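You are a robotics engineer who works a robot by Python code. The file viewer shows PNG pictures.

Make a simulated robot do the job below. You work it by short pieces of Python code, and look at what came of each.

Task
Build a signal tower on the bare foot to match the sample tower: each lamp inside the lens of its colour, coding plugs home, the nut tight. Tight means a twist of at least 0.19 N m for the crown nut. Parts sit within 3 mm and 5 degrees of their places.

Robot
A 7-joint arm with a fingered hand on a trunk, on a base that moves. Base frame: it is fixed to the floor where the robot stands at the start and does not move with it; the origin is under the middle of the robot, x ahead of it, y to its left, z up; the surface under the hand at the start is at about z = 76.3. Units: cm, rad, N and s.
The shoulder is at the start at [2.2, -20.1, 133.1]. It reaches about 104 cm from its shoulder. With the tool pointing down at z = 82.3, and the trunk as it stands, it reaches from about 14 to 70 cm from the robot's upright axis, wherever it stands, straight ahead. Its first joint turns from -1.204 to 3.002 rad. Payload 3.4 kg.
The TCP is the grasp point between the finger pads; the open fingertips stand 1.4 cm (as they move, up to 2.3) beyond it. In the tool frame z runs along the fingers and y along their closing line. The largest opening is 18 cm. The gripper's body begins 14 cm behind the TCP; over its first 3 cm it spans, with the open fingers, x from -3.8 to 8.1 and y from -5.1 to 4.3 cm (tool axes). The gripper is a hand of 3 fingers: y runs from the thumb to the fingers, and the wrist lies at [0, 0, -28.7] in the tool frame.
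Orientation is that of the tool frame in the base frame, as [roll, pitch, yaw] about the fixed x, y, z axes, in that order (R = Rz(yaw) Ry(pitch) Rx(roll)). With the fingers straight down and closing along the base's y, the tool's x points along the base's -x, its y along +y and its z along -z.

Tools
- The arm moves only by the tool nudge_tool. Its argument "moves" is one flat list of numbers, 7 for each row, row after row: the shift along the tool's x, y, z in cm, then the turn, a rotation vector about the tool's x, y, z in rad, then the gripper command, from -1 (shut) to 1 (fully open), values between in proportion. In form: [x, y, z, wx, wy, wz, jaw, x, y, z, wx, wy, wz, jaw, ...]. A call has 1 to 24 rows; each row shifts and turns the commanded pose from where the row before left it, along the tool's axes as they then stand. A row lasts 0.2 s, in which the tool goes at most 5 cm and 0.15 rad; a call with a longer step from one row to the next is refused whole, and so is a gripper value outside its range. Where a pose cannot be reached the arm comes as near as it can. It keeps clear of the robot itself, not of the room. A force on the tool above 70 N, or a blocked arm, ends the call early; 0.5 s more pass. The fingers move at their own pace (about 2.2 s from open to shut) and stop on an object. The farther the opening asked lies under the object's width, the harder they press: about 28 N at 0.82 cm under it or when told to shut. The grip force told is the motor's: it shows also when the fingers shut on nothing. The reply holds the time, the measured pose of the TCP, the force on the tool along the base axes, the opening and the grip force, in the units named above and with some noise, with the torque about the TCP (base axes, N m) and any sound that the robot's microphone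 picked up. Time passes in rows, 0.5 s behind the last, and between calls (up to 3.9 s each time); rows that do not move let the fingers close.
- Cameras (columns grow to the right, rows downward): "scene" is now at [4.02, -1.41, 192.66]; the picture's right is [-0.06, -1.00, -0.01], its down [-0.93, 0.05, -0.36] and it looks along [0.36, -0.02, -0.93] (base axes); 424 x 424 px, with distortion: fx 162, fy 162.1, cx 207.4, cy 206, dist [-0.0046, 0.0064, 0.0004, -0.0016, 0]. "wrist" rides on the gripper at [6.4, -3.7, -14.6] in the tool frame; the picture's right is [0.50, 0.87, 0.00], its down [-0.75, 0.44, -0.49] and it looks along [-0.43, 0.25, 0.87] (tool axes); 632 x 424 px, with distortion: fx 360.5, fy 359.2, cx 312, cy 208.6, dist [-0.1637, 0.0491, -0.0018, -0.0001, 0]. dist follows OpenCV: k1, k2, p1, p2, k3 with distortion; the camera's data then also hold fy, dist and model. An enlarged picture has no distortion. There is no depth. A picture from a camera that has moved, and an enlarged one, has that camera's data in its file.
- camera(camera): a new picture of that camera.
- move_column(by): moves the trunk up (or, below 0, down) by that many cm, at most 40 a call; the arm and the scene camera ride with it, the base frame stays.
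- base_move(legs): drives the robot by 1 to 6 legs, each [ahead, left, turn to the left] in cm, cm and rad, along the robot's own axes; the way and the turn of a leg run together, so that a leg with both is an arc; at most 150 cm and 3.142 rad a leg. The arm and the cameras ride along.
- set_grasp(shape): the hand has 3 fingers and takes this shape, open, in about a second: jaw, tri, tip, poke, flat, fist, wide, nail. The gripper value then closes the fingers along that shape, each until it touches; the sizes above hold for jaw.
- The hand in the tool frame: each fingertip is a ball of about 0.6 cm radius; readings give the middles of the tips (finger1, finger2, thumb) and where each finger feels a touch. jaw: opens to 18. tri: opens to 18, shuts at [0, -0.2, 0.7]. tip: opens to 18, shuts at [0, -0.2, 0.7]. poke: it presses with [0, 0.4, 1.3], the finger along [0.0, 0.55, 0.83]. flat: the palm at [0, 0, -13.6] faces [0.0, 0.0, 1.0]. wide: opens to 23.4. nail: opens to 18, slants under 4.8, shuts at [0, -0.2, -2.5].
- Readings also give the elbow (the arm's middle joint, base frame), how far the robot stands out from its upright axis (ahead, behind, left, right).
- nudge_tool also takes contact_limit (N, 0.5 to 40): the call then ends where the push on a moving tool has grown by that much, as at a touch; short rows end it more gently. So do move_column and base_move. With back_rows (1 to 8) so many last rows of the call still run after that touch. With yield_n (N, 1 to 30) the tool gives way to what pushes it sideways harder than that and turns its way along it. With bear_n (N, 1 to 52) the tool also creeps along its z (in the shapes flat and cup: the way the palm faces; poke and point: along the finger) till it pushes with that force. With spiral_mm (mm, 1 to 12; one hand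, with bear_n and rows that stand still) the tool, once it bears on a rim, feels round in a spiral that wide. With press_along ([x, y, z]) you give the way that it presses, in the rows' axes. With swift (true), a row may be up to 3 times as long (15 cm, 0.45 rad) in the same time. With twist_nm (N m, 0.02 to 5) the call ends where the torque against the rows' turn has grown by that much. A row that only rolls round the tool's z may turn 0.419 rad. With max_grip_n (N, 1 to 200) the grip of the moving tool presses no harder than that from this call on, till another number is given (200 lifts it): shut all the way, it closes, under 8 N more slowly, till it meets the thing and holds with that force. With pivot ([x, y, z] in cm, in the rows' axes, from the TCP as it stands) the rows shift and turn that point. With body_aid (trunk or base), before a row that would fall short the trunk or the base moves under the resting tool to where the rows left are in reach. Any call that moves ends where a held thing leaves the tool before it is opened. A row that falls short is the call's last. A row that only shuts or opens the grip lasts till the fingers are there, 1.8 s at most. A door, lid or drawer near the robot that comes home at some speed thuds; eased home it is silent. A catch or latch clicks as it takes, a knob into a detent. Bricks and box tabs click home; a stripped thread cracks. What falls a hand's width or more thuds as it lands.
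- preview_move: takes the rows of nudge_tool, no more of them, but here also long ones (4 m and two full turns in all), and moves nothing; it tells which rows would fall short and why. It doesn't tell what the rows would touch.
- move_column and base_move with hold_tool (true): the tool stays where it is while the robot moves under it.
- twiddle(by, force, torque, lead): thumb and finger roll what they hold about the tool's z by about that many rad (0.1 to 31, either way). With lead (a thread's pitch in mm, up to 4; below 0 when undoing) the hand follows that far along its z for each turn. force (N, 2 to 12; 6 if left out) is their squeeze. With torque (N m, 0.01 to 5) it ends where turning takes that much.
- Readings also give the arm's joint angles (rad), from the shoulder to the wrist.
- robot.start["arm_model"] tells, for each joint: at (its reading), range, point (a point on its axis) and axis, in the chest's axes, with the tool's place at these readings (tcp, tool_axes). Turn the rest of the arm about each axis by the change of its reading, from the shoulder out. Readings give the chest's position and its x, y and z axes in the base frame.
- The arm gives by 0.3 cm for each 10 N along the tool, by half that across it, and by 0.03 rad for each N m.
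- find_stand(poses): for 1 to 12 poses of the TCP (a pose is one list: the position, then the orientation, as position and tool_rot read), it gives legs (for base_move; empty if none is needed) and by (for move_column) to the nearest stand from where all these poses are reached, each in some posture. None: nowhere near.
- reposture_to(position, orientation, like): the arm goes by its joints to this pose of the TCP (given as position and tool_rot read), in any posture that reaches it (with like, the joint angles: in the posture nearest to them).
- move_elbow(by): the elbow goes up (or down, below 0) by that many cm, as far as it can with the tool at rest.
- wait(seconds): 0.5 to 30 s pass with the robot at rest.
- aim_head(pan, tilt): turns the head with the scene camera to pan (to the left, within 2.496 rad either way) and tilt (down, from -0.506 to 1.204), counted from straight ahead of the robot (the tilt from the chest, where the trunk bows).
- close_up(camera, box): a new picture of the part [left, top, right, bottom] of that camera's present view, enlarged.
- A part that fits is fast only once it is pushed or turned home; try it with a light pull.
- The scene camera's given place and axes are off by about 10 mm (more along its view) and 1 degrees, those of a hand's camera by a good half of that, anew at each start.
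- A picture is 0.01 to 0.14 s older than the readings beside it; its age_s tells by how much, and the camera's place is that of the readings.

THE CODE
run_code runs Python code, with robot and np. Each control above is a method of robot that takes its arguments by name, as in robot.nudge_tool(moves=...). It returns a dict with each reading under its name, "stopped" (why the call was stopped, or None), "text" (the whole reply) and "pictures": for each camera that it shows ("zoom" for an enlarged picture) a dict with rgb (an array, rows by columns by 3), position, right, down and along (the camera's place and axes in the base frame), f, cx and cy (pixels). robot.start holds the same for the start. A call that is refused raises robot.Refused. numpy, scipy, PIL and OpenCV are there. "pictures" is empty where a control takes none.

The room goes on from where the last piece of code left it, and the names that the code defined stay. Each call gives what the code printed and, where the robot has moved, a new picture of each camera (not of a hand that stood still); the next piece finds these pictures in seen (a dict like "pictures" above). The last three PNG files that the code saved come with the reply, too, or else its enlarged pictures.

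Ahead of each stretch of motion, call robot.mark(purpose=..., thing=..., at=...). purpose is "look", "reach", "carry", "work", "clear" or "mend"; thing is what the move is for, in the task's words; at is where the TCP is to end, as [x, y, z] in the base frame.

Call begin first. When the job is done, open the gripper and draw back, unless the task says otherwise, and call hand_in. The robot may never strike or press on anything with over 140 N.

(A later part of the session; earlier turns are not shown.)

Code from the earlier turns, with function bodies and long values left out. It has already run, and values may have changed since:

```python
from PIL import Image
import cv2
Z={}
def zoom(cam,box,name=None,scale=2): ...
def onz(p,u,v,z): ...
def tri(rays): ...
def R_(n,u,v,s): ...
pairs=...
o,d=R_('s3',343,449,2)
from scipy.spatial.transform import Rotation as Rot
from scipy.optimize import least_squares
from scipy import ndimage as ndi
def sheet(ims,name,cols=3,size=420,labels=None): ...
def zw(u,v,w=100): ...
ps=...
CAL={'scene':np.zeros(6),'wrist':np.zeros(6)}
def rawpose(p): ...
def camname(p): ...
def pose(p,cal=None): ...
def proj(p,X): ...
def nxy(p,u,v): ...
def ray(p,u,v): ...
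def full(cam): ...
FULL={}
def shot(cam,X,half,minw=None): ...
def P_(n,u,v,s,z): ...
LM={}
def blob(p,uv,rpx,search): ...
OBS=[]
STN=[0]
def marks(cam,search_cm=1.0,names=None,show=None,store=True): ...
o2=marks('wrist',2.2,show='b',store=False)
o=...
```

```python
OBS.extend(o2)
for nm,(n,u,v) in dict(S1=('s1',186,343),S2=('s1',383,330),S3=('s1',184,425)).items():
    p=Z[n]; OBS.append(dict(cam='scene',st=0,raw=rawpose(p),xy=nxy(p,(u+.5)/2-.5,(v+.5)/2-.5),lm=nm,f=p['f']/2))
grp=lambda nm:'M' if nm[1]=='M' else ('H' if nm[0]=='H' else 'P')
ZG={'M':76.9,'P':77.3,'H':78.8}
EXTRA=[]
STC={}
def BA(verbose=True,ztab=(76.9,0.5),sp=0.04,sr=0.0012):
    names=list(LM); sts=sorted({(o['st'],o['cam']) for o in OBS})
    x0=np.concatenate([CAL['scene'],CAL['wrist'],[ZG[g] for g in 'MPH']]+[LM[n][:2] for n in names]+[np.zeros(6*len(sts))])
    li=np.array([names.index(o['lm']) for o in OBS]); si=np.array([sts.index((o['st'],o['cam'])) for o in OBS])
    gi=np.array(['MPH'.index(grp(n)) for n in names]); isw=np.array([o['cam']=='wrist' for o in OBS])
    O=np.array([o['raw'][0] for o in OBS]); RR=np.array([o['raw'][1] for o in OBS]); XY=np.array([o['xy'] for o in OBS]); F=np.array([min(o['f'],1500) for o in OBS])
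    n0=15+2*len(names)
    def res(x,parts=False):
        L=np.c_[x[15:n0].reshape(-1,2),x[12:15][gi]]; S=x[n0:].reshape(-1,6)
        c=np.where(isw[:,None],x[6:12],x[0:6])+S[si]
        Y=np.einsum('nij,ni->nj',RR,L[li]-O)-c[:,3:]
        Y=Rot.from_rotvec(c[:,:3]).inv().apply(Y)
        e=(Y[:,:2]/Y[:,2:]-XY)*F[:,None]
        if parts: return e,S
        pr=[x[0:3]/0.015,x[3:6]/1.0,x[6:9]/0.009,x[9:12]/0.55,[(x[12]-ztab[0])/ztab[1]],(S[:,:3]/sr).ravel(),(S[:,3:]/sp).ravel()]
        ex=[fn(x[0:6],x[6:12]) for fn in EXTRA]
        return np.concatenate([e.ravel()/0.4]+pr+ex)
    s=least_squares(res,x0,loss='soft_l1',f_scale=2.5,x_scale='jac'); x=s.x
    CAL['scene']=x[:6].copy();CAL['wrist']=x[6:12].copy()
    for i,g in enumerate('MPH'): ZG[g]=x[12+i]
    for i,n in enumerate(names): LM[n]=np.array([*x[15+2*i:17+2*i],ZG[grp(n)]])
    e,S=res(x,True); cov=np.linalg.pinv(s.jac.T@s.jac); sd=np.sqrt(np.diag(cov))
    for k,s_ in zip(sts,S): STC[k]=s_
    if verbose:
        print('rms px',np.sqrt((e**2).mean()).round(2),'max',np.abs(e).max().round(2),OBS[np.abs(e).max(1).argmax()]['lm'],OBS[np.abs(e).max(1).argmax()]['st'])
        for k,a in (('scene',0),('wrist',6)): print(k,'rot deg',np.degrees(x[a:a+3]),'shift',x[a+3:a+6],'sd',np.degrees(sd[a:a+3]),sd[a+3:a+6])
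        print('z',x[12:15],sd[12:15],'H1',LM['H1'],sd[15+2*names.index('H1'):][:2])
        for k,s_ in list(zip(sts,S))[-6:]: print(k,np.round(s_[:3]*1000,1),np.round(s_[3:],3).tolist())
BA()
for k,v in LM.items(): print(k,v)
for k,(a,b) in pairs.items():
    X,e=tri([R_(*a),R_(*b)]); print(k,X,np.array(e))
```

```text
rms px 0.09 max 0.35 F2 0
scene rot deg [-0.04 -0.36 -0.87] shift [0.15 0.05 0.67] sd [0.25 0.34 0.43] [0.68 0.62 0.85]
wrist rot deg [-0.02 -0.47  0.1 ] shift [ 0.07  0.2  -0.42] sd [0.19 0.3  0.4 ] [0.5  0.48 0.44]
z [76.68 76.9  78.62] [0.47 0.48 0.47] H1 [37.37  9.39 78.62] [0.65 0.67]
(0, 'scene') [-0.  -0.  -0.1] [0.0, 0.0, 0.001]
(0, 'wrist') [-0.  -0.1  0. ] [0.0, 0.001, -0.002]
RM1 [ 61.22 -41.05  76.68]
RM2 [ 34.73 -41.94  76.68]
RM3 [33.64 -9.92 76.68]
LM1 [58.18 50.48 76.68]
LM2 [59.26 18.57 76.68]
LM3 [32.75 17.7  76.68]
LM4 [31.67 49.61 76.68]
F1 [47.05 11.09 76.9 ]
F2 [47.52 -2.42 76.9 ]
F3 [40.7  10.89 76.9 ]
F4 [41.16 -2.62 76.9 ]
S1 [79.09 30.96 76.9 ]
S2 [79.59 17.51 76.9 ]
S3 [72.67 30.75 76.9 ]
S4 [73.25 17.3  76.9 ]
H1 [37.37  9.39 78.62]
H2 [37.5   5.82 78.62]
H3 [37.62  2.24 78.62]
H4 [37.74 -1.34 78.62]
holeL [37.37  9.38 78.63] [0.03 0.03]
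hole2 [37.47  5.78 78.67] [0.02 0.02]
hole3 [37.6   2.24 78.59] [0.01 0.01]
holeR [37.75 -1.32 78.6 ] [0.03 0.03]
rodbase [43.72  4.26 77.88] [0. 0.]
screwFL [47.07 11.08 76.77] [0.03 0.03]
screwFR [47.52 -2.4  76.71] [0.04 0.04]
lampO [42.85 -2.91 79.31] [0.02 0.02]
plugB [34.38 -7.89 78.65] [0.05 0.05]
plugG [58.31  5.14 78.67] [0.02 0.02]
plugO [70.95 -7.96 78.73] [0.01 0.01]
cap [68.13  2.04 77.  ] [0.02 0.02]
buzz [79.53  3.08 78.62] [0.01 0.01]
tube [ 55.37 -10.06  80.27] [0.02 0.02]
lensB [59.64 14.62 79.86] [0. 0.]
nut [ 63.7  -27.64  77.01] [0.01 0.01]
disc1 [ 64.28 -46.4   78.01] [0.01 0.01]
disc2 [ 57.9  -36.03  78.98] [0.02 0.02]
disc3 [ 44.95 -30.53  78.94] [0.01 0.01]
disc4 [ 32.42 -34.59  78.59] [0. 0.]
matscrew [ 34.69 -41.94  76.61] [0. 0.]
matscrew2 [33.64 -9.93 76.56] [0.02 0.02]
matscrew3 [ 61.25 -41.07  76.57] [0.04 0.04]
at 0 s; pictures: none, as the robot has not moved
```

```python
def circ(c,r,n=(0,0,1),th=None):
    n=np.array(n,float); n/=np.linalg.norm(n)
    a=np.array([1.,0,0]); a=a-n*(a@n); a/=np.linalg.norm(a); b=np.cross(n,a)
    if th is None: th=np.linspace(0,2*np.pi,73)
    return np.array(c,float)+r*(np.outer(np.cos(th),a)+np.outer(np.sin(th),b))
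def draw(p,curves,scale=1.5,cols=None,dots=True):
    im=cv2.resize(p['rgb'],None,fx=scale,fy=scale,interpolation=cv2.INTER_CUBIC)
    C=[(255,0,0),(0,255,0),(0,120,255),(255,0,255),(255,255,0),(0,255,255),(255,128,0)]
    for i,c in enumerate(curves):
        uv=(proj(p,np.atleast_2d(c))+.5)*scale-.5
        col=(cols or C)[i%len(cols or C)]
        if dots or len(uv)==1:
            for q in uv:
                if np.abs(q).max()<1e4: cv2.circle(im,(int(q[0]*8),int(q[1]*8)),8 if len(uv)>1 else 20,col,-1,cv2.LINE_AA,3)
        else: cv2.polylines(im,[(uv*8).astype(np.int32)],False,col,1,cv2.LINE_AA,3)
    return im
def lathe(c,prof,n=(0,0,1)):
    n=np.array(n,float); return [circ(np.array(c)+n*z,r,n) for r,z in prof]
def edges(p,pts,pts2,w,sig=1.0,thr=3):
    uv=proj(p,pts); t=proj(p,pts2)-uv; t/=np.linalg.norm(t,axis=1,keepdims=True)+1e-12; nr=np.c_[t[:,1],-t[:,0]]
    key='sm%g'%sig
    if key not in p: p[key]=ndi.gaussian_filter(p['rgb'].astype(np.float32),(sig,sig,0))
    g=p[key]; s=np.arange(-w-1,w+1.01,0.25); H,W=g.shape[:2]
    U=uv[:,0,None]+nr[:,0,None]*s; V=uv[:,1,None]+nr[:,1,None]*s
    pr=np.stack([ndi.map_coordinates(g[...,k],[V,U],order=1,mode='nearest') for k in range(3)],-1)
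    d=np.linalg.norm(pr[:,8:]-pr[:,:-8],axis=2)/2; s2=s[4:-4]
    j=(d*np.exp(-0.5*(s2/(1.2*w))**2)).argmax(1); m=d[np.arange(len(j)),j]
    ok=(m>thr)&(j>0)&(j<len(s2)-1)&(uv[:,0]>2)&(uv[:,0]<W-3)&(uv[:,1]>2)&(uv[:,1]<H-3)
    return uv+nr*s2[j][:,None],nr,ok
def fit(model,x0,sig0,ws=(8,4,2.5),verbose=True,thr=3,mask=None):
    # model(x,eps) -> list of (picture, points); eps shifts the points along their curves
    x=np.array(x0,float); x0=x.copy(); sig0=np.array(sig0,float)
    for w in ws:
        A=model(x,0); B=model(x,1e-3); E=[]
        for (p,a),(_,b) in zip(A,B):
            e,nr,ok=edges(p,a,b,w*p.get('ws',1),thr=thr)
            if mask is not None: ok&=mask(p,e)
            E.append((e,nr,ok))
        def res(x,only=False):
            r=np.concatenate([((proj(p,a)-e)*nr).sum(1)[ok] for (p,a),(e,nr,ok) in zip(model(x,0),E)])
            return r if only else np.concatenate([r,(x-x0)/sig0])
        s=least_squares(res,x,loss='cauchy',f_scale=max(0.5,w/4),x_scale=sig0); x=s.x
    r=res(x,True)
    if verbose: print('fit',np.round(x,3).tolist(),'n',len(r),'in',int((np.abs(r)<1).sum()),'med',np.median(np.abs(r)).round(2))
    return x
full('scene');full('wrist')
ZT=76.1
guess=dict(tube=([55.37,-10.06,76.3],[(2.6,0),(2.6,4.0),(2.35,4.0)]),
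 lens=([59.64,14.62,76.2],[(2.6,0),(2.6,3.7),(2.35,3.7)]),
 disc=([44.95,-30.53,76.35],[(2.8,0.3),(2.8,1.1),(2.35,1.4),(0.6,1.4),(0.6,2.6),(0.35,2.6)]),
 lamp=([42.85,-2.91,76.65],[(1.25,0),(1.25,2.65),(0.7,2.65)]),
 foot=([43.72,4.26,76.65],[(2.8,0),(2.8,0.9),(2.35,1.25),(0.28,1.25)]),
 buzz=([79.53,3.08,76.1],[(2.8,0.3),(2.8,2.2),(2.35,2.5),(0.35,2.5)]),
 cap=([68.13,2.04,76.1],[(2.8,0.3),(2.6,0.9),(0.35,0.9)]),
 nut=([63.7,-27.64,76.1],[(1.25,0),(1.25,0.9),(0.33,0.9)]),
 plug=([58.31,5.14,76.1],[(0.25,0),(0.65,1.0),(0.65,2.55)]))
PW={};PS={};ims=[]
for k,(c,pr) in guess.items():
    h=max(r for r,z in pr)*1.25+0.8; cc=np.array(c)+[0,0,pr[-1][1]/2]
    PW[k]=shot('wrist',cc,h,minw=50); PS[k]=shot('scene',cc,h)
    ims.append(draw(PW[k],lathe(c,pr),1))
sheet(ims,'a',3,632,list(guess))
```

```text
at 0 s; pictures: a.png
```

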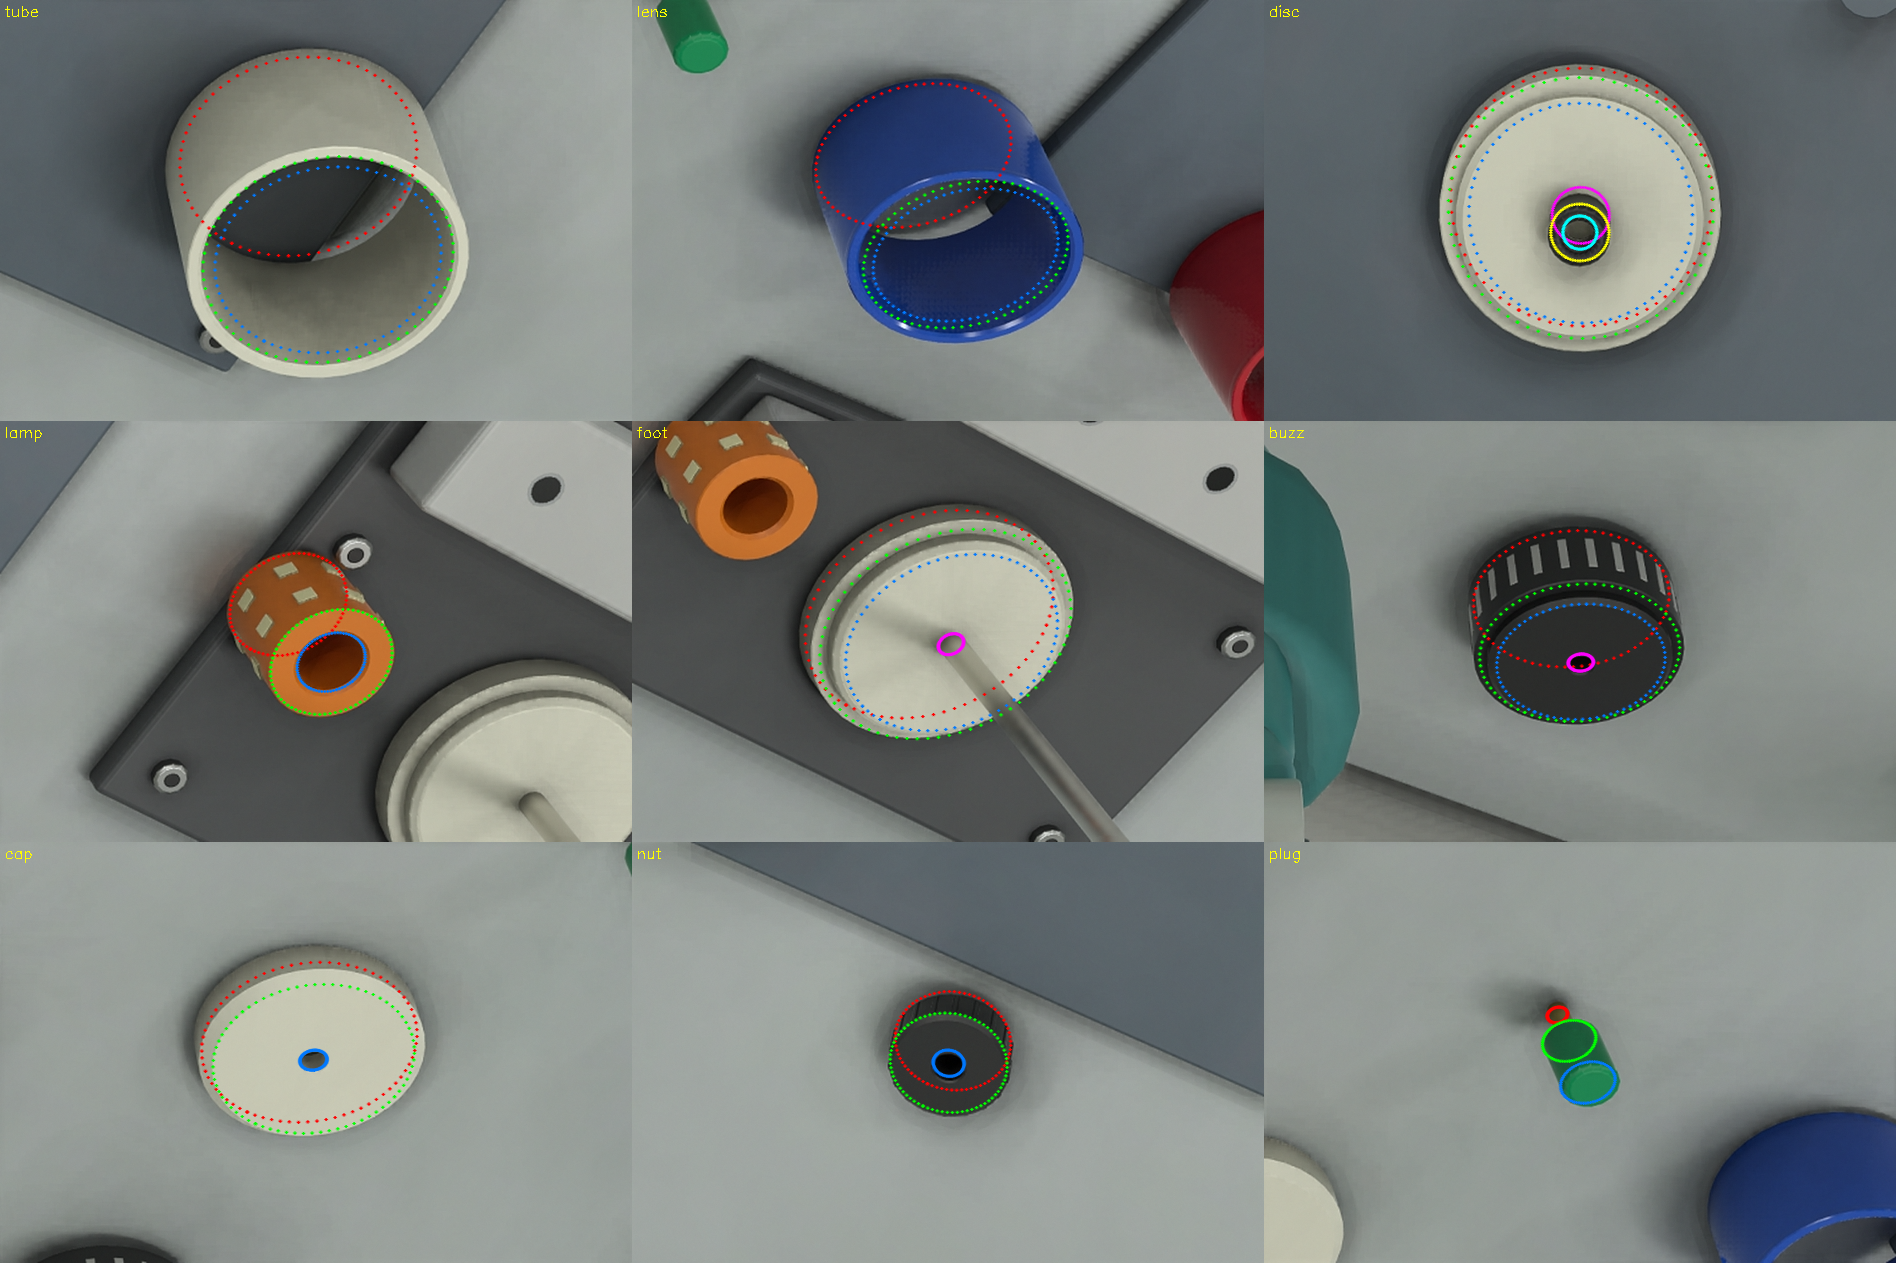

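```python
SA=np.array([75.77,24.15,0])
pw=shot('wrist',SA+[0,0,86],11); ps=shot('scene',SA+[0,0,92],13)
def near_z(p,ax,r,zs):
    o,_=pose(p); d=(o-ax)[:2]; d/=np.linalg.norm(d)
    return np.c_[np.tile(ax[:2]+r*d,(len(zs),1)),zs]
zs=np.arange(76.5,108,0.02)
for p in (pw,ps):
    uv=proj(p,near_z(p,SA,2.97,zs)); g=ndi.gaussian_filter(p['rgb'].astype(float),(0.7,0.7,0))
    pr=np.stack([ndi.map_coordinates(g[...,k],[uv[:,1],uv[:,0]],order=1,cval=np.nan) for k in range(3)],1)
    d=np.r_[np.zeros(4),np.linalg.norm(pr[8:]-pr[:-8],axis=1),np.zeros(4)]; d=np.nan_to_num(d)
    from scipy.signal import find_peaks
    pk,_=find_peaks(d,height=12,distance=12); print([(round(zs[i],2),int(d[i])) for i in pk])
ims=[draw(pw,[circ(SA+[0,0,z],2.97) for z in (77.5,81.5)],1.5),]
Image.fromarray(ims[0]).save('a.png')
ps2=shot('scene',SA+[0,0,102],4); Image.fromarray(draw(ps2,[SA+[0,0,z] for z in (104,105,106)],2)).save('b.png')
ROD=np.array([43.72,4.26,0])
ps3=shot('scene',ROD+[0,0,103],3,minw=40); Image.fromarray(draw(ps3,[ROD+[0,0,z] for z in (102,103,104,105,106)],2)).save('c.png')
```

```text
[(np.float64(76.68), 45), (np.float64(77.36), 38), (np.float64(81.5), 39), (np.float64(82.44), 143), (np.float64(86.2), 149), (np.float64(87.22), 160), (np.float64(90.96), 147), (np.float64(91.96), 120), (np.float64(95.72), 125), (np.float64(96.74), 187)]
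[(np.float64(76.74), 14), (np.float64(82.6), 54), (np.float64(86.14), 55), (np.float64(87.28), 51), (np.float64(91.0), 52), (np.float64(92.1), 54), (np.float64(95.78), 47), (np.float64(96.82), 72), (np.float64(100.66), 30), (np.float64(101.02), 29), (np.float64(102.06), 39), (np.float64(102.56), 87), (np.float64(103.42), 46), (np.float64(104.1), 23), (np.float64(105.74), 39), (np.float64(106.1), 51), (np.float64(106.86), 27), (np.float64(107.18), 16), (np.float64(107.9), 13)]
at 0 s; pictures: a.png, b.png, c.png
```

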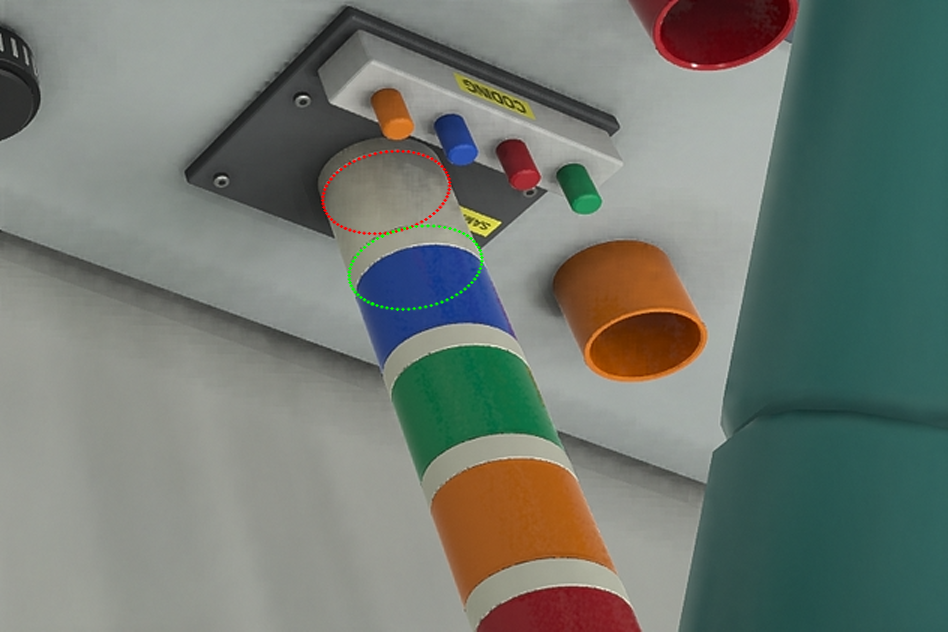

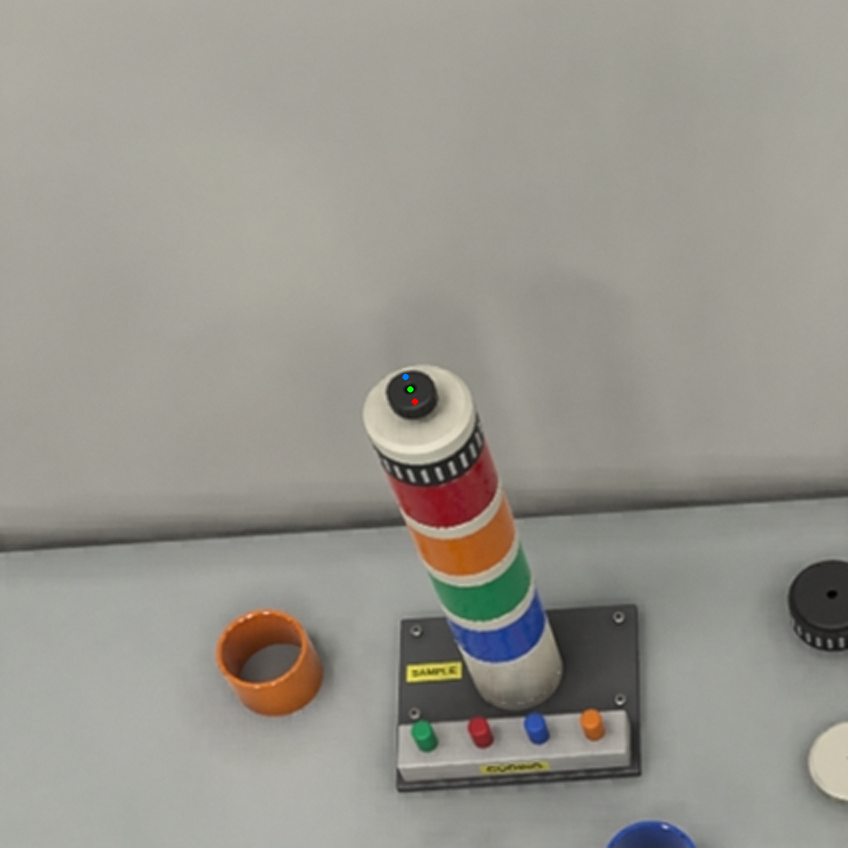

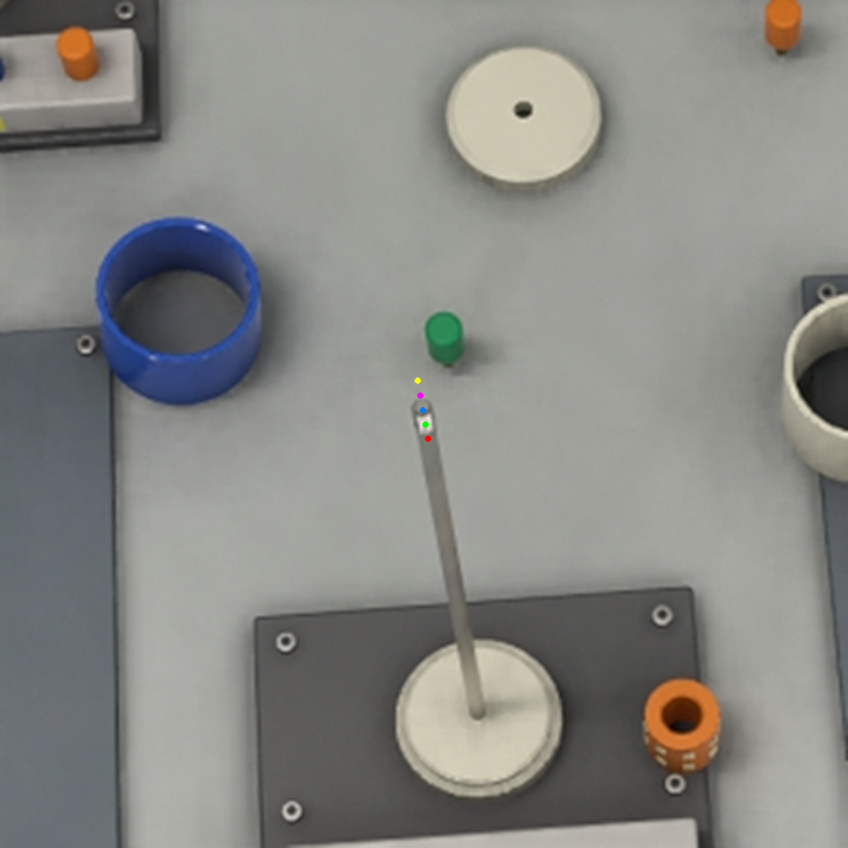

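```python
PART=dict(tube=[55.37,-10.06],discA=[64.28,-46.4],discB=[57.9,-36.03],discC=[44.95,-30.53],discD=[32.42,-34.59],
 lampO=[42.85,-2.91],lensB=[59.64,14.62],buzz=[79.53,3.08],cap=[68.13,2.04],nut=[63.7,-27.64],plugB=[34.38,-7.89],plugG=[58.31,5.14],plugO=[70.95,-7.96])
for k,(n,u,v,z) in dict(lampB=('s2',206,349,78.75),lampR=('s2',368,431,79.05),lampG=('s2',486,506,79.05),lensG=('s2',195,575,80.0),lensR=('s2',653,237,80.1),lensO=('s1',39,361,79.85),plugR=('s3',279,649,78.7)).items():
    PART[k]=P_(n,u,v,2,z)[:2]
PART={k:np.array(v,float) for k,v in PART.items()}
for k,v in PART.items(): print(k,v)
print('table corners',P_('s2',24,786,2,76.1),P_('s3',0,740,2,76.1),P_('s4',848,648,2,76.1))
AM=robot.start['arm_model']; Q0=np.array(AM['at']); QR=np.array(AM['range']); AP=np.array(AM['point']); AX=np.array(AM['axis']); AX/=np.linalg.norm(AX,axis=1,keepdims=True)
T0=np.array(AM['tool_axes']).T; U,_,Vt=np.linalg.svd(T0); T0=U@Vt
def rod(a,t):
    K=np.array([[0,-a[2],a[1]],[a[2],0,-a[0]],[-a[1],a[0],0]]); return np.eye(3)+np.sin(t)*K+(1-np.cos(t))*K@K
def FK(q,ch):
    R=ch[1].copy(); t=ch[0].copy(); pts=[]; axs=[]
    for i in range(7):
        pts.append(R@AP[i]+t); axs.append(R@AX[i])
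        Ri=rod(AX[i],q[i]-Q0[i]); t=t+R@(AP[i]-Ri@AP[i]); R=R@Ri
    return R@np.array(AM['tcp'])+t,R@T0,np.array(pts),np.array(axs)
def chest(r): return np.array(r['chest position'],float),np.array(r['chest axes'],float).T
def RT(r): return np.array(r['position'],float),Rot.from_euler('xyz',r['tool_rot']).as_matrix()
print(FK(Q0,chest(robot.start))[:3],RT(robot.start))
def IK(p,R,q,ch,it=60):
    q=np.array(q,float)
    for k in range(it):
        P,RR,pts,axs=FK(q,ch); e=np.r_[(p-P)/30,Rot.from_matrix(R@RR.T).as_rotvec()]
        if np.linalg.norm(e)<1e-4: break
        J=np.vstack([np.cross(axs,P-pts).T/30,axs.T])
        for _ in range(2):
            dq=J.T@np.linalg.solve(J@J.T+1e-3*np.eye(6),e)
            bad=((q+dq>QR[:,1]-0.03)&(dq>0))|((q+dq<QR[:,0]+0.03)&(dq<0)); 
            if not bad.any(): break
            J[:,bad]=0
        dq*=min(1,0.3/np.abs(dq).max()) if np.abs(dq).max()>0 else 1
        q=np.clip(q+dq,QR[:,0]+0.03,QR[:,1]-0.03)
    return q,np.linalg.norm(e[:3])*30+np.linalg.norm(e[3:])*30
RD=np.diag([-1.,1,-1])
def ori(yaw,tilt=0,low='t'):
    # yaw (deg) about the vertical from the start's; the hand leans over its low finger
    u={'t':[0,-1,0],'1':[0.866,0.5,0],'2':[-0.866,0.5,0]}[low] if isinstance(low,str) else [np.cos(np.radians(low)),np.sin(np.radians(low)),0]
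    R=Rot.from_euler('z',yaw,degrees=True).as_matrix()@RD; uw=R@np.array(u,float); uw/=np.linalg.norm(uw)
    return rod(np.cross([0,0,1],uw),np.radians(tilt))@R
ch0=chest(robot.start)
for dx,dy,dz in [(8,20,0),(10,20,-5),(12,18,-5)]:
    ch=(ch0[0]+[dx,dy,dz],ch0[1]); sh=FK(Q0,ch)[2][1]; print('stand',dx,dy,dz,sh)
    for k,v in PART.items():
        d=np.linalg.norm(v-sh[:2]); print('   %s d=%.0f az=%.0f wristdist vert %.1f tilt22 %.1f'%(k,d,np.degrees(np.arctan2(*(v-sh[:2])[::-1])),np.hypot(d,sh[2]-78-29.9),np.hypot(d-11.2,sh[2]-78-27.7))) if d>60 else None
print(max(np.linalg.norm(FK(np.r_[Q0[:3],a,Q0[4:]],ch0)[2][5]-FK(Q0,ch0)[2][1]) for a in np.linspace(0.03,1,30)))
```

```text
tube [ 55.37 -10.06]
discA [ 64.28 -46.4 ]
discB [ 57.9  -36.03]
discC [ 44.95 -30.53]
discD [ 32.42 -34.59]
lampO [42.85 -2.91]
lensB [59.64 14.62]
buzz [79.53  3.08]
cap [68.13  2.04]
nut [ 63.7  -27.64]
plugB [34.38 -7.89]
plugG [58.31  5.14]
plugO [70.95 -7.96]
lampB [52.11 54.17]
lampR [46.12 43.4 ]
lampG [41.01 35.8 ]
lensG [37.14 52.36]
lensR [57.99 26.28]
lensO [76.21 39.82]
plugR [31.17  8.23]
table corners [25.83 62.65 76.1 ] [26.99 25.   76.1 ] [ 29.36 -51.13  76.1 ]
(array([ 36.69, -33.18, 117.02]), array([[-1.,  0.,  0.],
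       [ 0.,  1., -0.],
       [-0., -0., -1.]]), array([[  2.09, -12.52, 133.15],
       [  2.09, -20.01, 133.16],
       [  3.1 , -30.66, 137.51],
       [  8.6 , -55.07, 147.96],
       [ 19.87, -51.49, 148.08],
       [ 36.67, -33.06, 145.74],
       [ 36.67, -33.08, 140.24]])) (array([ 37.07, -33.96, 116.58]), array([[-1.,  0., -0.],
       [ 0.,  1.,  0.],
       [ 0.,  0., -1.]]))
stand 8 20 0 [ 10.09  -0.01 133.16]
   discA d=71 az=-41 wristdist vert 75.7 tilt22 66.1
   buzz d=70 az=3 wristdist vert 74.0 tilt22 64.4
   nut d=60 az=-27 wristdist vert 65.4 tilt22 56.3
   plugO d=61 az=-7 wristdist vert 66.4 tilt22 57.2
   lampB d=69 az=52 wristdist vert 73.1 tilt22 63.6
   lensO d=77 az=31 wristdist vert 81.2 tilt22 71.5
stand 10 20 -5 [ 12.09  -0.01 128.16]
   discA d=70 az=-42 wristdist vert 72.7 tilt22 62.8
   buzz d=68 az=3 wristdist vert 70.5 tilt22 60.6
   lampB d=67 az=54 wristdist vert 70.3 tilt22 60.5
   lensO d=75 az=32 wristdist vert 78.2 tilt22 68.1
stand 12 18 -5 [ 14.09  -2.01 128.16]
   discA d=67 az=-41 wristdist vert 70.0 tilt22 60.2
   buzz d=66 az=4 wristdist vert 68.7 tilt22 58.9
   lampB d=68 az=56 wristdist vert 70.8 tilt22 60.9
   lensO d=75 az=34 wristdist vert 77.6 tilt22 67.5
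74.2963507404302
at 0 s; pictures: none, as the robot has not moved
```

```python
full('scene')
p=robot.close_up(camera='scene',box=[105,215,275,300])['pictures']['zoom']; p['cam']='scene'
def rect(x0,x1,y0,y1,z):
    t=np.linspace(0,1,30)[:,None]; c=np.array([[x0,y0,z],[x1,y0,z],[x1,y1,z],[x0,y1,z],[x0,y0,z]],float)
    return np.vstack([c[i]*(1-t)+c[i+1]*t for i in range(4)])
p2=robot.close_up(camera='scene',box=[115,215,195,295])['pictures']['zoom']; p2['cam']='scene'
Image.fromarray(draw(p,[rect(-26,26,-24,24,5),rect(-15,37,-4,44,5),rect(-15,37,-4,44,0)],2.3)).save('a.png')
Image.fromarray(draw(p2,[rect(-26,26,-24,24,5),rect(-15,37,-4,44,5),rect(-15,37,-4,44,0)],2)).save('b.png')
print(P_('s2',495,845,2,0),P_('s2',200,782,2,70), P_('s4',545,785,2,0))
```

```text
[32.5  58.48  0.  ] [26.77 55.15 70.  ] [ 33.64 -51.77   0.  ]
at 0 s; pictures: a.png, b.png
```

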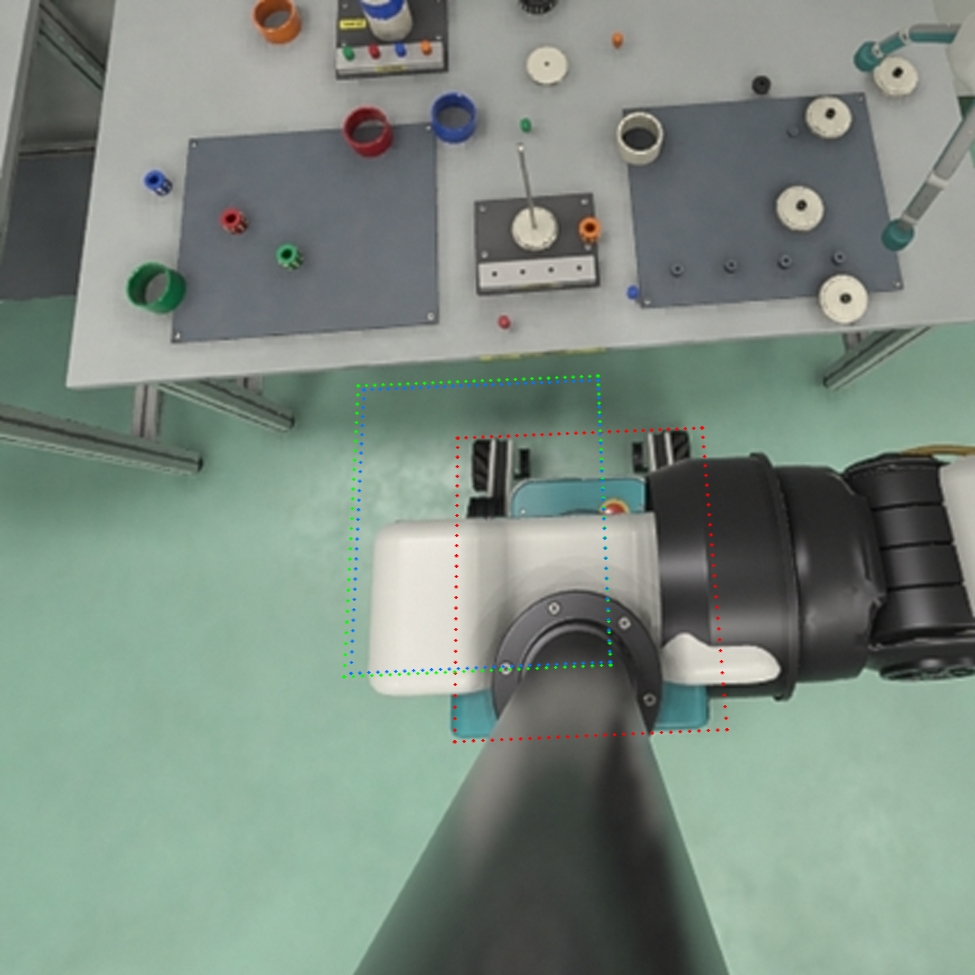

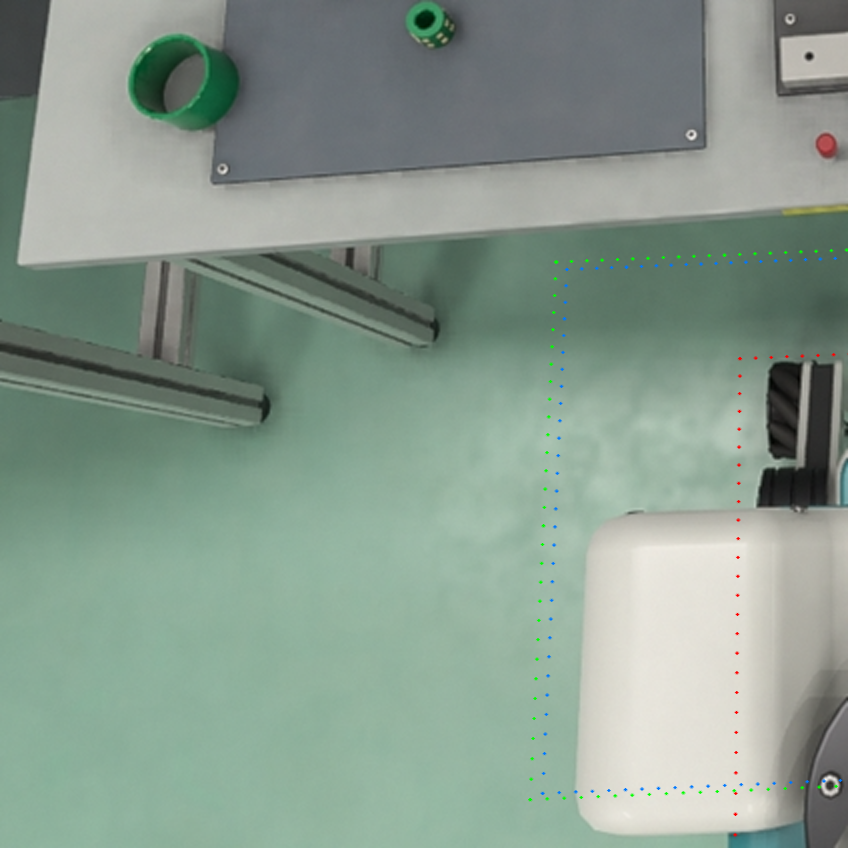

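```python
LAST=[robot.start]
def show(r,extra=()):
    LAST[0]=r
    ks=['clock','stopped','position','tool_rot','contact_force','torque','grip_width','grip_force','fingertips','joint angles']
    skip=set(ks)|{'text','pictures','shape','elbow','trunk travel left (down, up)','robot x, y, heading','stands out','chest position','chest axes','head pan, tilt'}
    print(' | '.join('%s %s'%(k,r.get(k)) for k in ks+[k for k in r if k not in skip]+list(extra)))
robot.mark(purpose='reach',thing='base tube',at=[47,-14,116.6])
r=robot.base_move(legs=[[10,20,0]])
print(r['text']); LAST[0]=r
STN[0]=1
oa=marks('scene',0.9,show='a'); ob=marks('wrist',0.9,show='b')
for o in oa+ob: print(o['cam'],o['lm'],o['err'])
```

```text
clock: 2.4
position: [46.74, -13.29, 116.7]
tool_rot: [3.14, -0.002, 3.139]
contact_force: [0.5, -0.9, -0.1]
torque: [-0.01, -0.01, 0.02]
grip_width: 17.99
grip_force: 0.0
shape: jaw
fingertips: [[8.29, 4.82, 0.76], [-8.29, 4.78, 0.7], [-0.03, -9.72, 0.62]]
joint angles: [-0.22, 1.97, 0.337, 2.04, -1.187, 1.477, 2.136]
elbow: [18.36, -34.54, 148.09]
trunk travel left (down, up): [-43.7, 10.6]
robot x, y, heading: [10.11, 20.32, -0.0]
stands out: [46.2, 28.8, 25.7, 64.3]
chest position: [10.16, 19.79, 133.08]
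chest axes: [[1.0, -0.0013, -0.0082], [0.0014, 1.0, 0.0052], [0.0082, -0.0052, 1.0]]
head pan, tilt: [-0.056, 1.201]
scene RM1 [-0.1   0.03]
scene RM2 [-0.12  0.06]
scene RM3 [-0.18  0.02]
scene LM1 [-0.18  0.04]
scene LM2 [-0.14  0.07]
scene LM3 [-0.15  0.06]
scene LM4 [-0.21  0.05]
scene F1 [-0.16  0.03]
scene F2 [-0.19  0.01]
scene F3 [-0.15  0.04]
scene F4 [-0.2   0.02]
scene S2 [-0.21 -0.03]
scene S3 [-0.24 -0.1 ]
scene H1 [-0.18  0.01]
scene H2 [-0.17  0.03]
scene H3 [-0.16  0.03]
scene H4 [-0.19  0.01]
wrist LM3 [-0.3   0.84]
wrist F1 [0.18 0.16]
wrist F2 [0.16 0.16]
wrist F3 [0.17 0.14]
wrist F4 [0.14 0.14]
wrist S2 [0.2  0.21]
wrist S3 [0.19 0.28]
wrist S4 [0.2  0.19]
at 2 s; pictures: scene, wrist, a.png, b.png
```

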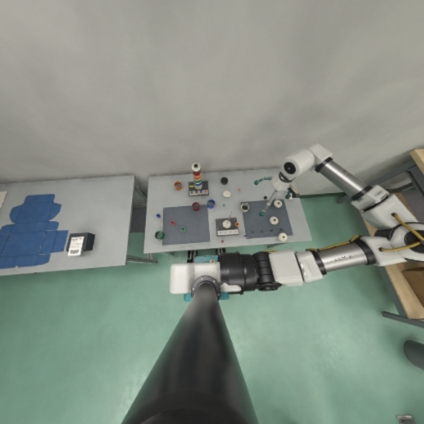

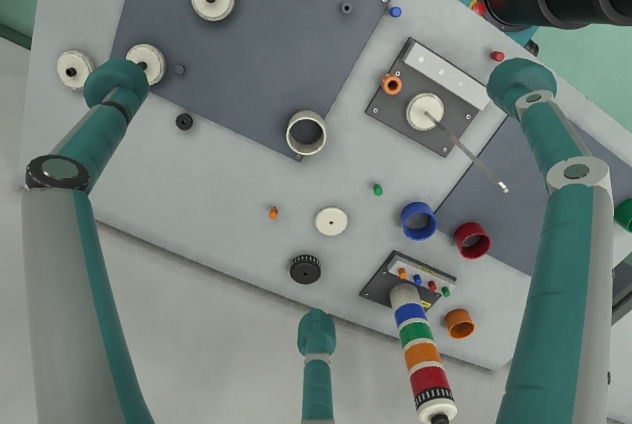

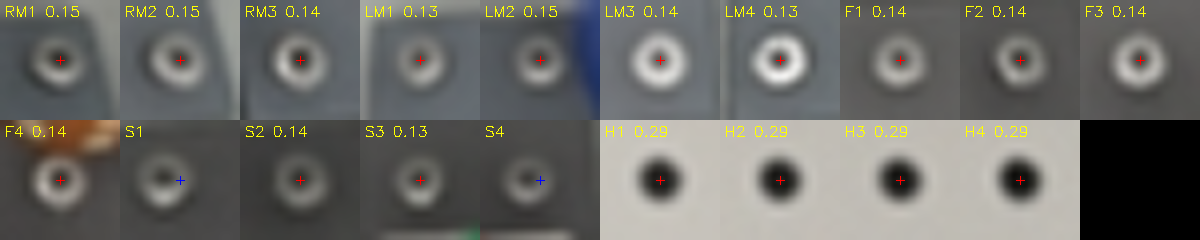

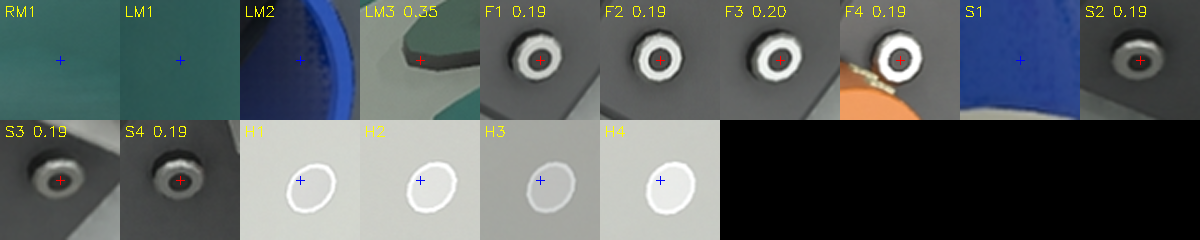

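```python
OBS[:]=[o for o in OBS if not(o['st']==1 and o['cam']=='wrist' and o['lm']=='LM3')]
BA()
r=LAST[0]; Pt,Rt=RT(r)
o,R=rawpose(FULL['wrist']); print('cam in tool',Rt.T@(o-Pt),Rt.T@R)
tips=np.array(r['fingertips'])@Rt.T+Pt
def sph(p,c,rad):
    o,_=pose(p); return circ(c,rad,c-o)
ims=[]
for t in tips:
    p=shot('wrist',t-Rt[:,2]*1.0,2.6); ims.append(draw(p,[sph(p,t,0.6),t],1))
for t in tips:
    p=shot('scene',t-Rt[:,2]*4,6); ims.append(cv2.copyMakeBorder(draw(p,[sph(p,t,0.6),t],1)[:421],0,0,104,104,0))
sheet(ims,'a',3,632)
```

```text
rms px 0.12 max 0.36 F2 0
scene rot deg [-0.04 -0.57 -0.99] shift [ 0.33 -0.04  0.19] sd [0.16 0.13 0.2 ] [0.52 0.54 0.49]
wrist rot deg [-0.09 -0.49 -0.02] shift [ 0.1   0.27 -0.43] sd [0.1  0.18 0.18] [0.49 0.47 0.41]
z [76.52 76.72 78.45] [0.38 0.39 0.38] H1 [37.45  9.69 78.45] [0.53 0.52]
(0, 'scene') [-0.1 -0.1 -0.1] [-0.002, 0.003, 0.002]
(0, 'wrist') [-0.6  0.4 -0. ] [0.001, 0.011, -0.015]
(1, 'scene') [0.1 0.1 0. ] [0.003, -0.003, -0.002]
(1, 'wrist') [ 0.6 -0.5  0. ] [-0.001, -0.009, 0.013]
cam in tool [  6.34  -3.91 -14.6 ] [[ 0.5  -0.75 -0.43]
 [ 0.87  0.44  0.25]
 [ 0.   -0.49  0.87]]
at 2 s; pictures: a.png
```

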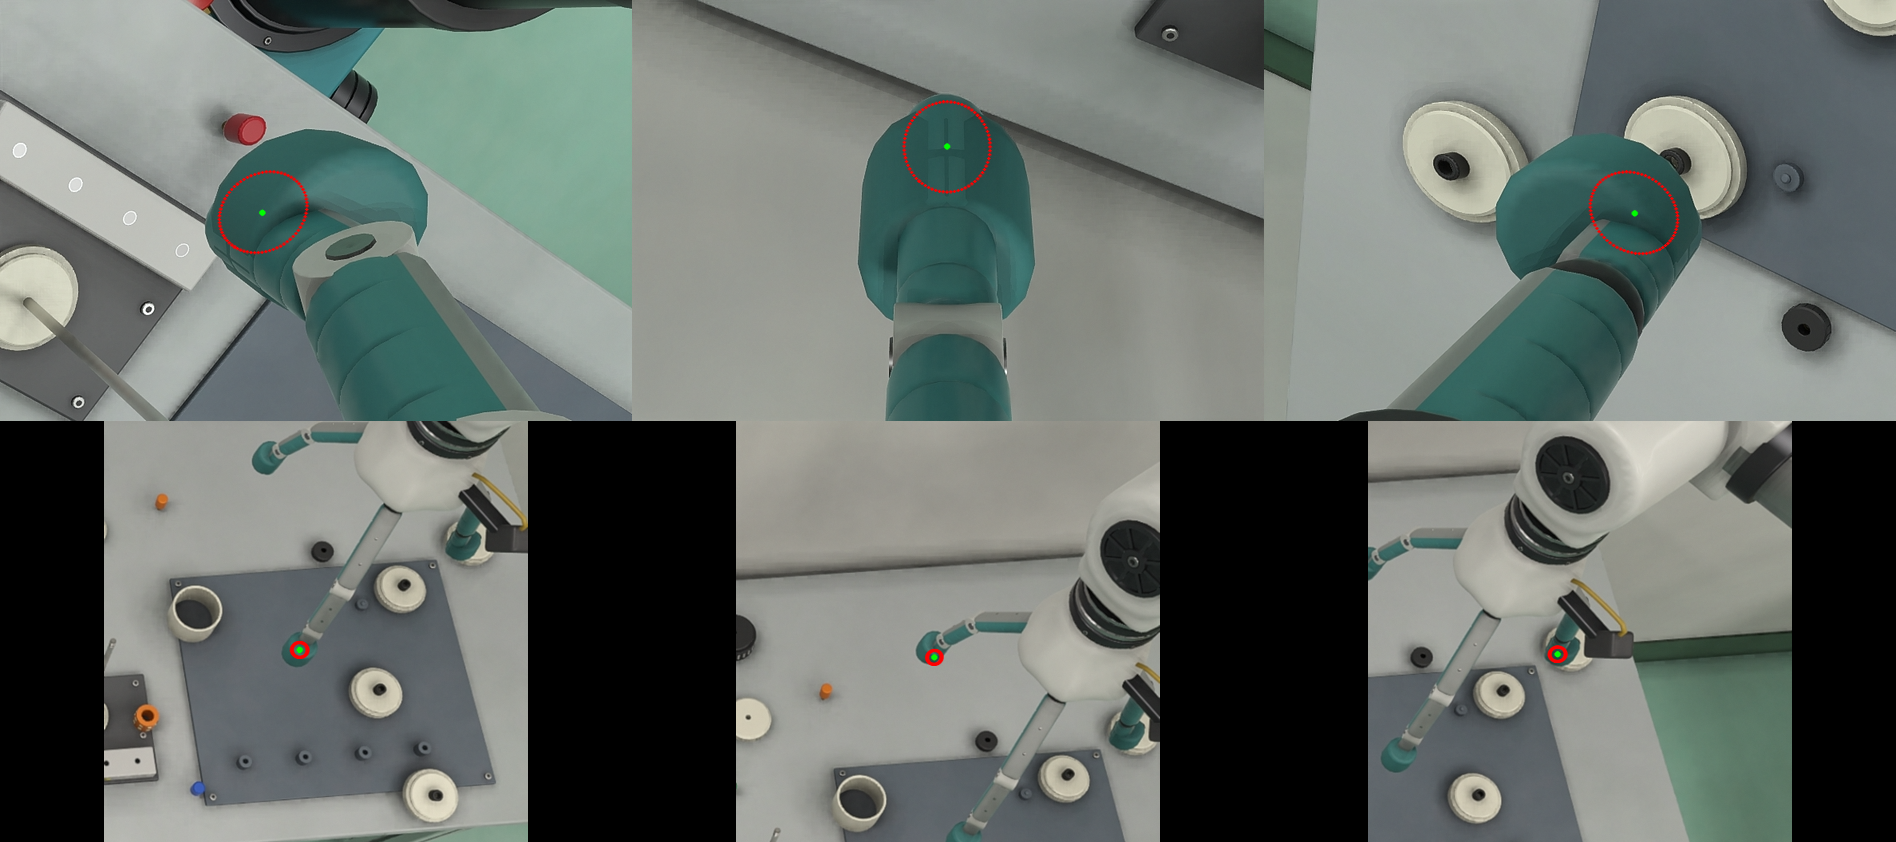

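```python
from scipy.spatial.transform import Slerp
MOUNT=[]
def log_mount(r):
    p=r.get('pictures',{}).get('wrist')
    if p is None: return
    P,R=RT(r); o,Rc=rawpose(p); MOUNT.append(np.r_[R.T@(o-P),Rot.from_matrix(R.T@Rc).as_rotvec()])
log_mount(robot.start); log_mount(LAST[0])
def now():
    return RT(LAST[0])
jaw=lambda w: float(np.clip(w/9-1,-1,1))
def path(wps,start=None,step=4.5,astep=0.135,blend=3.0,ease=True):
    # wps: (p,R,opening or None); returns list of poses with the opening
    P0,R0=start or now(); Ps=[P0];Rs=[R0];Ws=[None]
    for p,R,w in wps: Ps.append(np.array(p,float));Rs.append(Rs[-1] if R is None else R);Ws.append(w)
    L=[max(np.linalg.norm(Ps[i+1]-Ps[i]),Rot.from_matrix(Rs[i].T@Rs[i+1]).magnitude()*step/astep,1e-3) for i in range(len(wps))]
    S=np.r_[0,np.cumsum(L)]; n=max(int(S[-1]/0.1),20); s=np.linspace(0,S[-1],n+1)
    P=np.stack([np.interp(s,S,np.array(Ps)[:,k]) for k in range(3)],1)
    Q=Slerp(S,Rot.from_matrix(np.array(Rs)))(s).as_quat()
    for i in range(1,len(Q)):
        if Q[i]@Q[i-1]<0: Q[i]=-Q[i]
    if len(wps)>1 and blend>0:
        sg=blend/2/(s[1]-s[0]); k=min(int(4*sg)+1,n-1)
        def sm(A):
            B=np.vstack([2*A[0]-A[k:0:-1],A,2*A[-1]-A[-2:-k-2:-1]]); return ndi.gaussian_filter1d(B,sg,axis=0,mode='nearest')[k:-k]
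        P2=sm(P);Q2=sm(Q); P2[0]=P[0];P2[-1]=P[-1];Q2[0]=Q[0];Q2[-1]=Q[-1];P,Q=P2,Q2
    RR=Rot.from_quat(Q)
    c=np.r_[0,np.cumsum(np.maximum(np.linalg.norm(np.diff(P,axis=0),axis=1)/step,(RR[:-1].inv()*RR[1:]).magnitude()/astep)+1e-9)]
    T=c[-1]
    if ease and T>1.5:
        m=int(np.ceil(T+1.3)); w=np.ones(m); w[0]=0.55; w[-1]=0.35
        if m>3: w[-2]=0.75
        while T/w.sum()>1: w=np.r_[w[:1],1,w[1:]]
    else: w=np.ones(max(int(np.ceil(T)),1))
    t=np.cumsum(w)/w.sum()*T; idx=np.interp(t,c,np.arange(n+1)); out=[]
    sl=Slerp(np.arange(n+1),RR)
    for f in idx:
        f=min(f,n); p=np.array([np.interp(f,np.arange(n+1),P[:,k]) for k in range(3)]); seg=min(np.searchsorted(S,f/n*S[-1]-1e-6),len(wps))
        out.append((p,sl(f).as_matrix(),Ws[max(seg,1)]))
    return out
GRIP=[18.0]
def rows(poses,start=None):
    P,R=start or now(); out=[]; w0=GRIP[0]
    for p,Rn,w in poses:
        if w is not None: w0=w
        out+=[*(R.T@(p-P)),*Rot.from_matrix(R.T@Rn).as_rotvec(),jaw(w0)]; P,R=p,Rn
    return [float(x) for x in out],w0
def run(poses,quiet=False,**kw):
    st=now(); r=None
    for i in range(0,len(poses),24):
        m,w=rows(poses[i:i+24],st); GRIP[0]=w
        r=robot.nudge_tool(moves=m,**kw); LAST[0]=r; log_mount(r); st=poses[min(i+23,len(poses)-1)][:2]
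        if not quiet: show(r)
        if r['stopped']: break
    return r
def preview(poses):
    ps=poses if len(poses)<=24 else [poses[int(round(i))] for i in np.linspace(0,len(poses)-1,24)]
    print(len(poses),'rows:',robot.preview_move(moves=rows(ps)[0])['text'].replace('\n',' | '))
def tcp_for(xy,zc,R,rho,zt):
    # TCP that puts the circle through the three tips on the upright axis xy, their middle at height zc
    T=np.array([[0.866*rho,0.5*rho,zt],[-0.866*rho,0.5*rho,zt],[0,-rho,zt]])@R.T
    c,rad=circum(T[:,:2]); return np.array([xy[0]-c[0],xy[1]-c[1],zc-T[:,2].mean()])
def circum(A):
    M=2*(A[1:]-A[0]); c=np.linalg.solve(M,(A[1:]**2).sum(1)-(A[0]**2).sum()); return c,np.linalg.norm(A[0]-c)
Rg=ori(35,20,'t')
hov=tcp_for([55.5,-9.8],86.5,Rg,4.6,1.5)
ps=path([(hov,Rg,8.0)]); preview(ps); print(hov)
robot.mark(purpose='reach',thing='base tube',at=tcp_for([55.5,-9.8],79,Rg,3.7,1.5).tolist())
r=run(ps); print(r['text'])
```

```text
9 rows: every row is in reach | fingertips at the last pose, as now bent (base frame): [[46.3, -11.2, 89.0], [59.9, -1.7, 89.0], [60.9, -17.5, 84.1]]
[ 55.88 -10.34  87.91]
clock 5.5 | stopped None | position [55.81, -10.41, 87.91] | tool_rot [2.794, -0.003, -2.529] | contact_force [-0.8, -0.1, 0.7] | torque [-0.01, 0.01, 0.02] | grip_width 7.89 | grip_force 0.1 | fingertips [[3.95, 2.38, 0.76], [-4.03, 2.29, 0.76], [-0.03, -4.57, 0.72]] | joint angles [-1.143, 2.33, 0.25, 1.541, -0.592, 0.819, 0.876] | joints allow a turn about the tool's z of [2.443, -3.84]
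clock: 5.5
position: [55.81, -10.41, 87.91]
tool_rot: [2.794, -0.003, -2.529]
contact_force: [-0.8, -0.1, 0.7]
torque: [-0.01, 0.01, 0.02]
grip_width: 7.89
grip_force: 0.1
shape: jaw
fingertips: [[3.95, 2.38, 0.76], [-4.03, 2.29, 0.76], [-0.03, -4.57, 0.72]]
joint angles: [-1.143, 2.33, 0.25, 1.541, -0.592, 0.819, 0.876]
elbow: [37.79, -26.86, 141.0]
joints allow a turn about the tool's z of: [2.443, -3.84]
trunk travel left (down, up): [-43.7, 10.6]
robot x, y, heading: [9.88, 20.39, 0.002]
stands out: [56.6, 28.8, 25.7, 56.0]
chest position: [10.38, 19.73, 133.08]
chest axes: [[1.0, -0.0013, -0.0095], [0.0014, 1.0, 0.0052], [0.0095, -0.0053, 0.9999]]
head pan, tilt: [-0.056, 1.201]
at 5 s; pictures: scene, wrist
```

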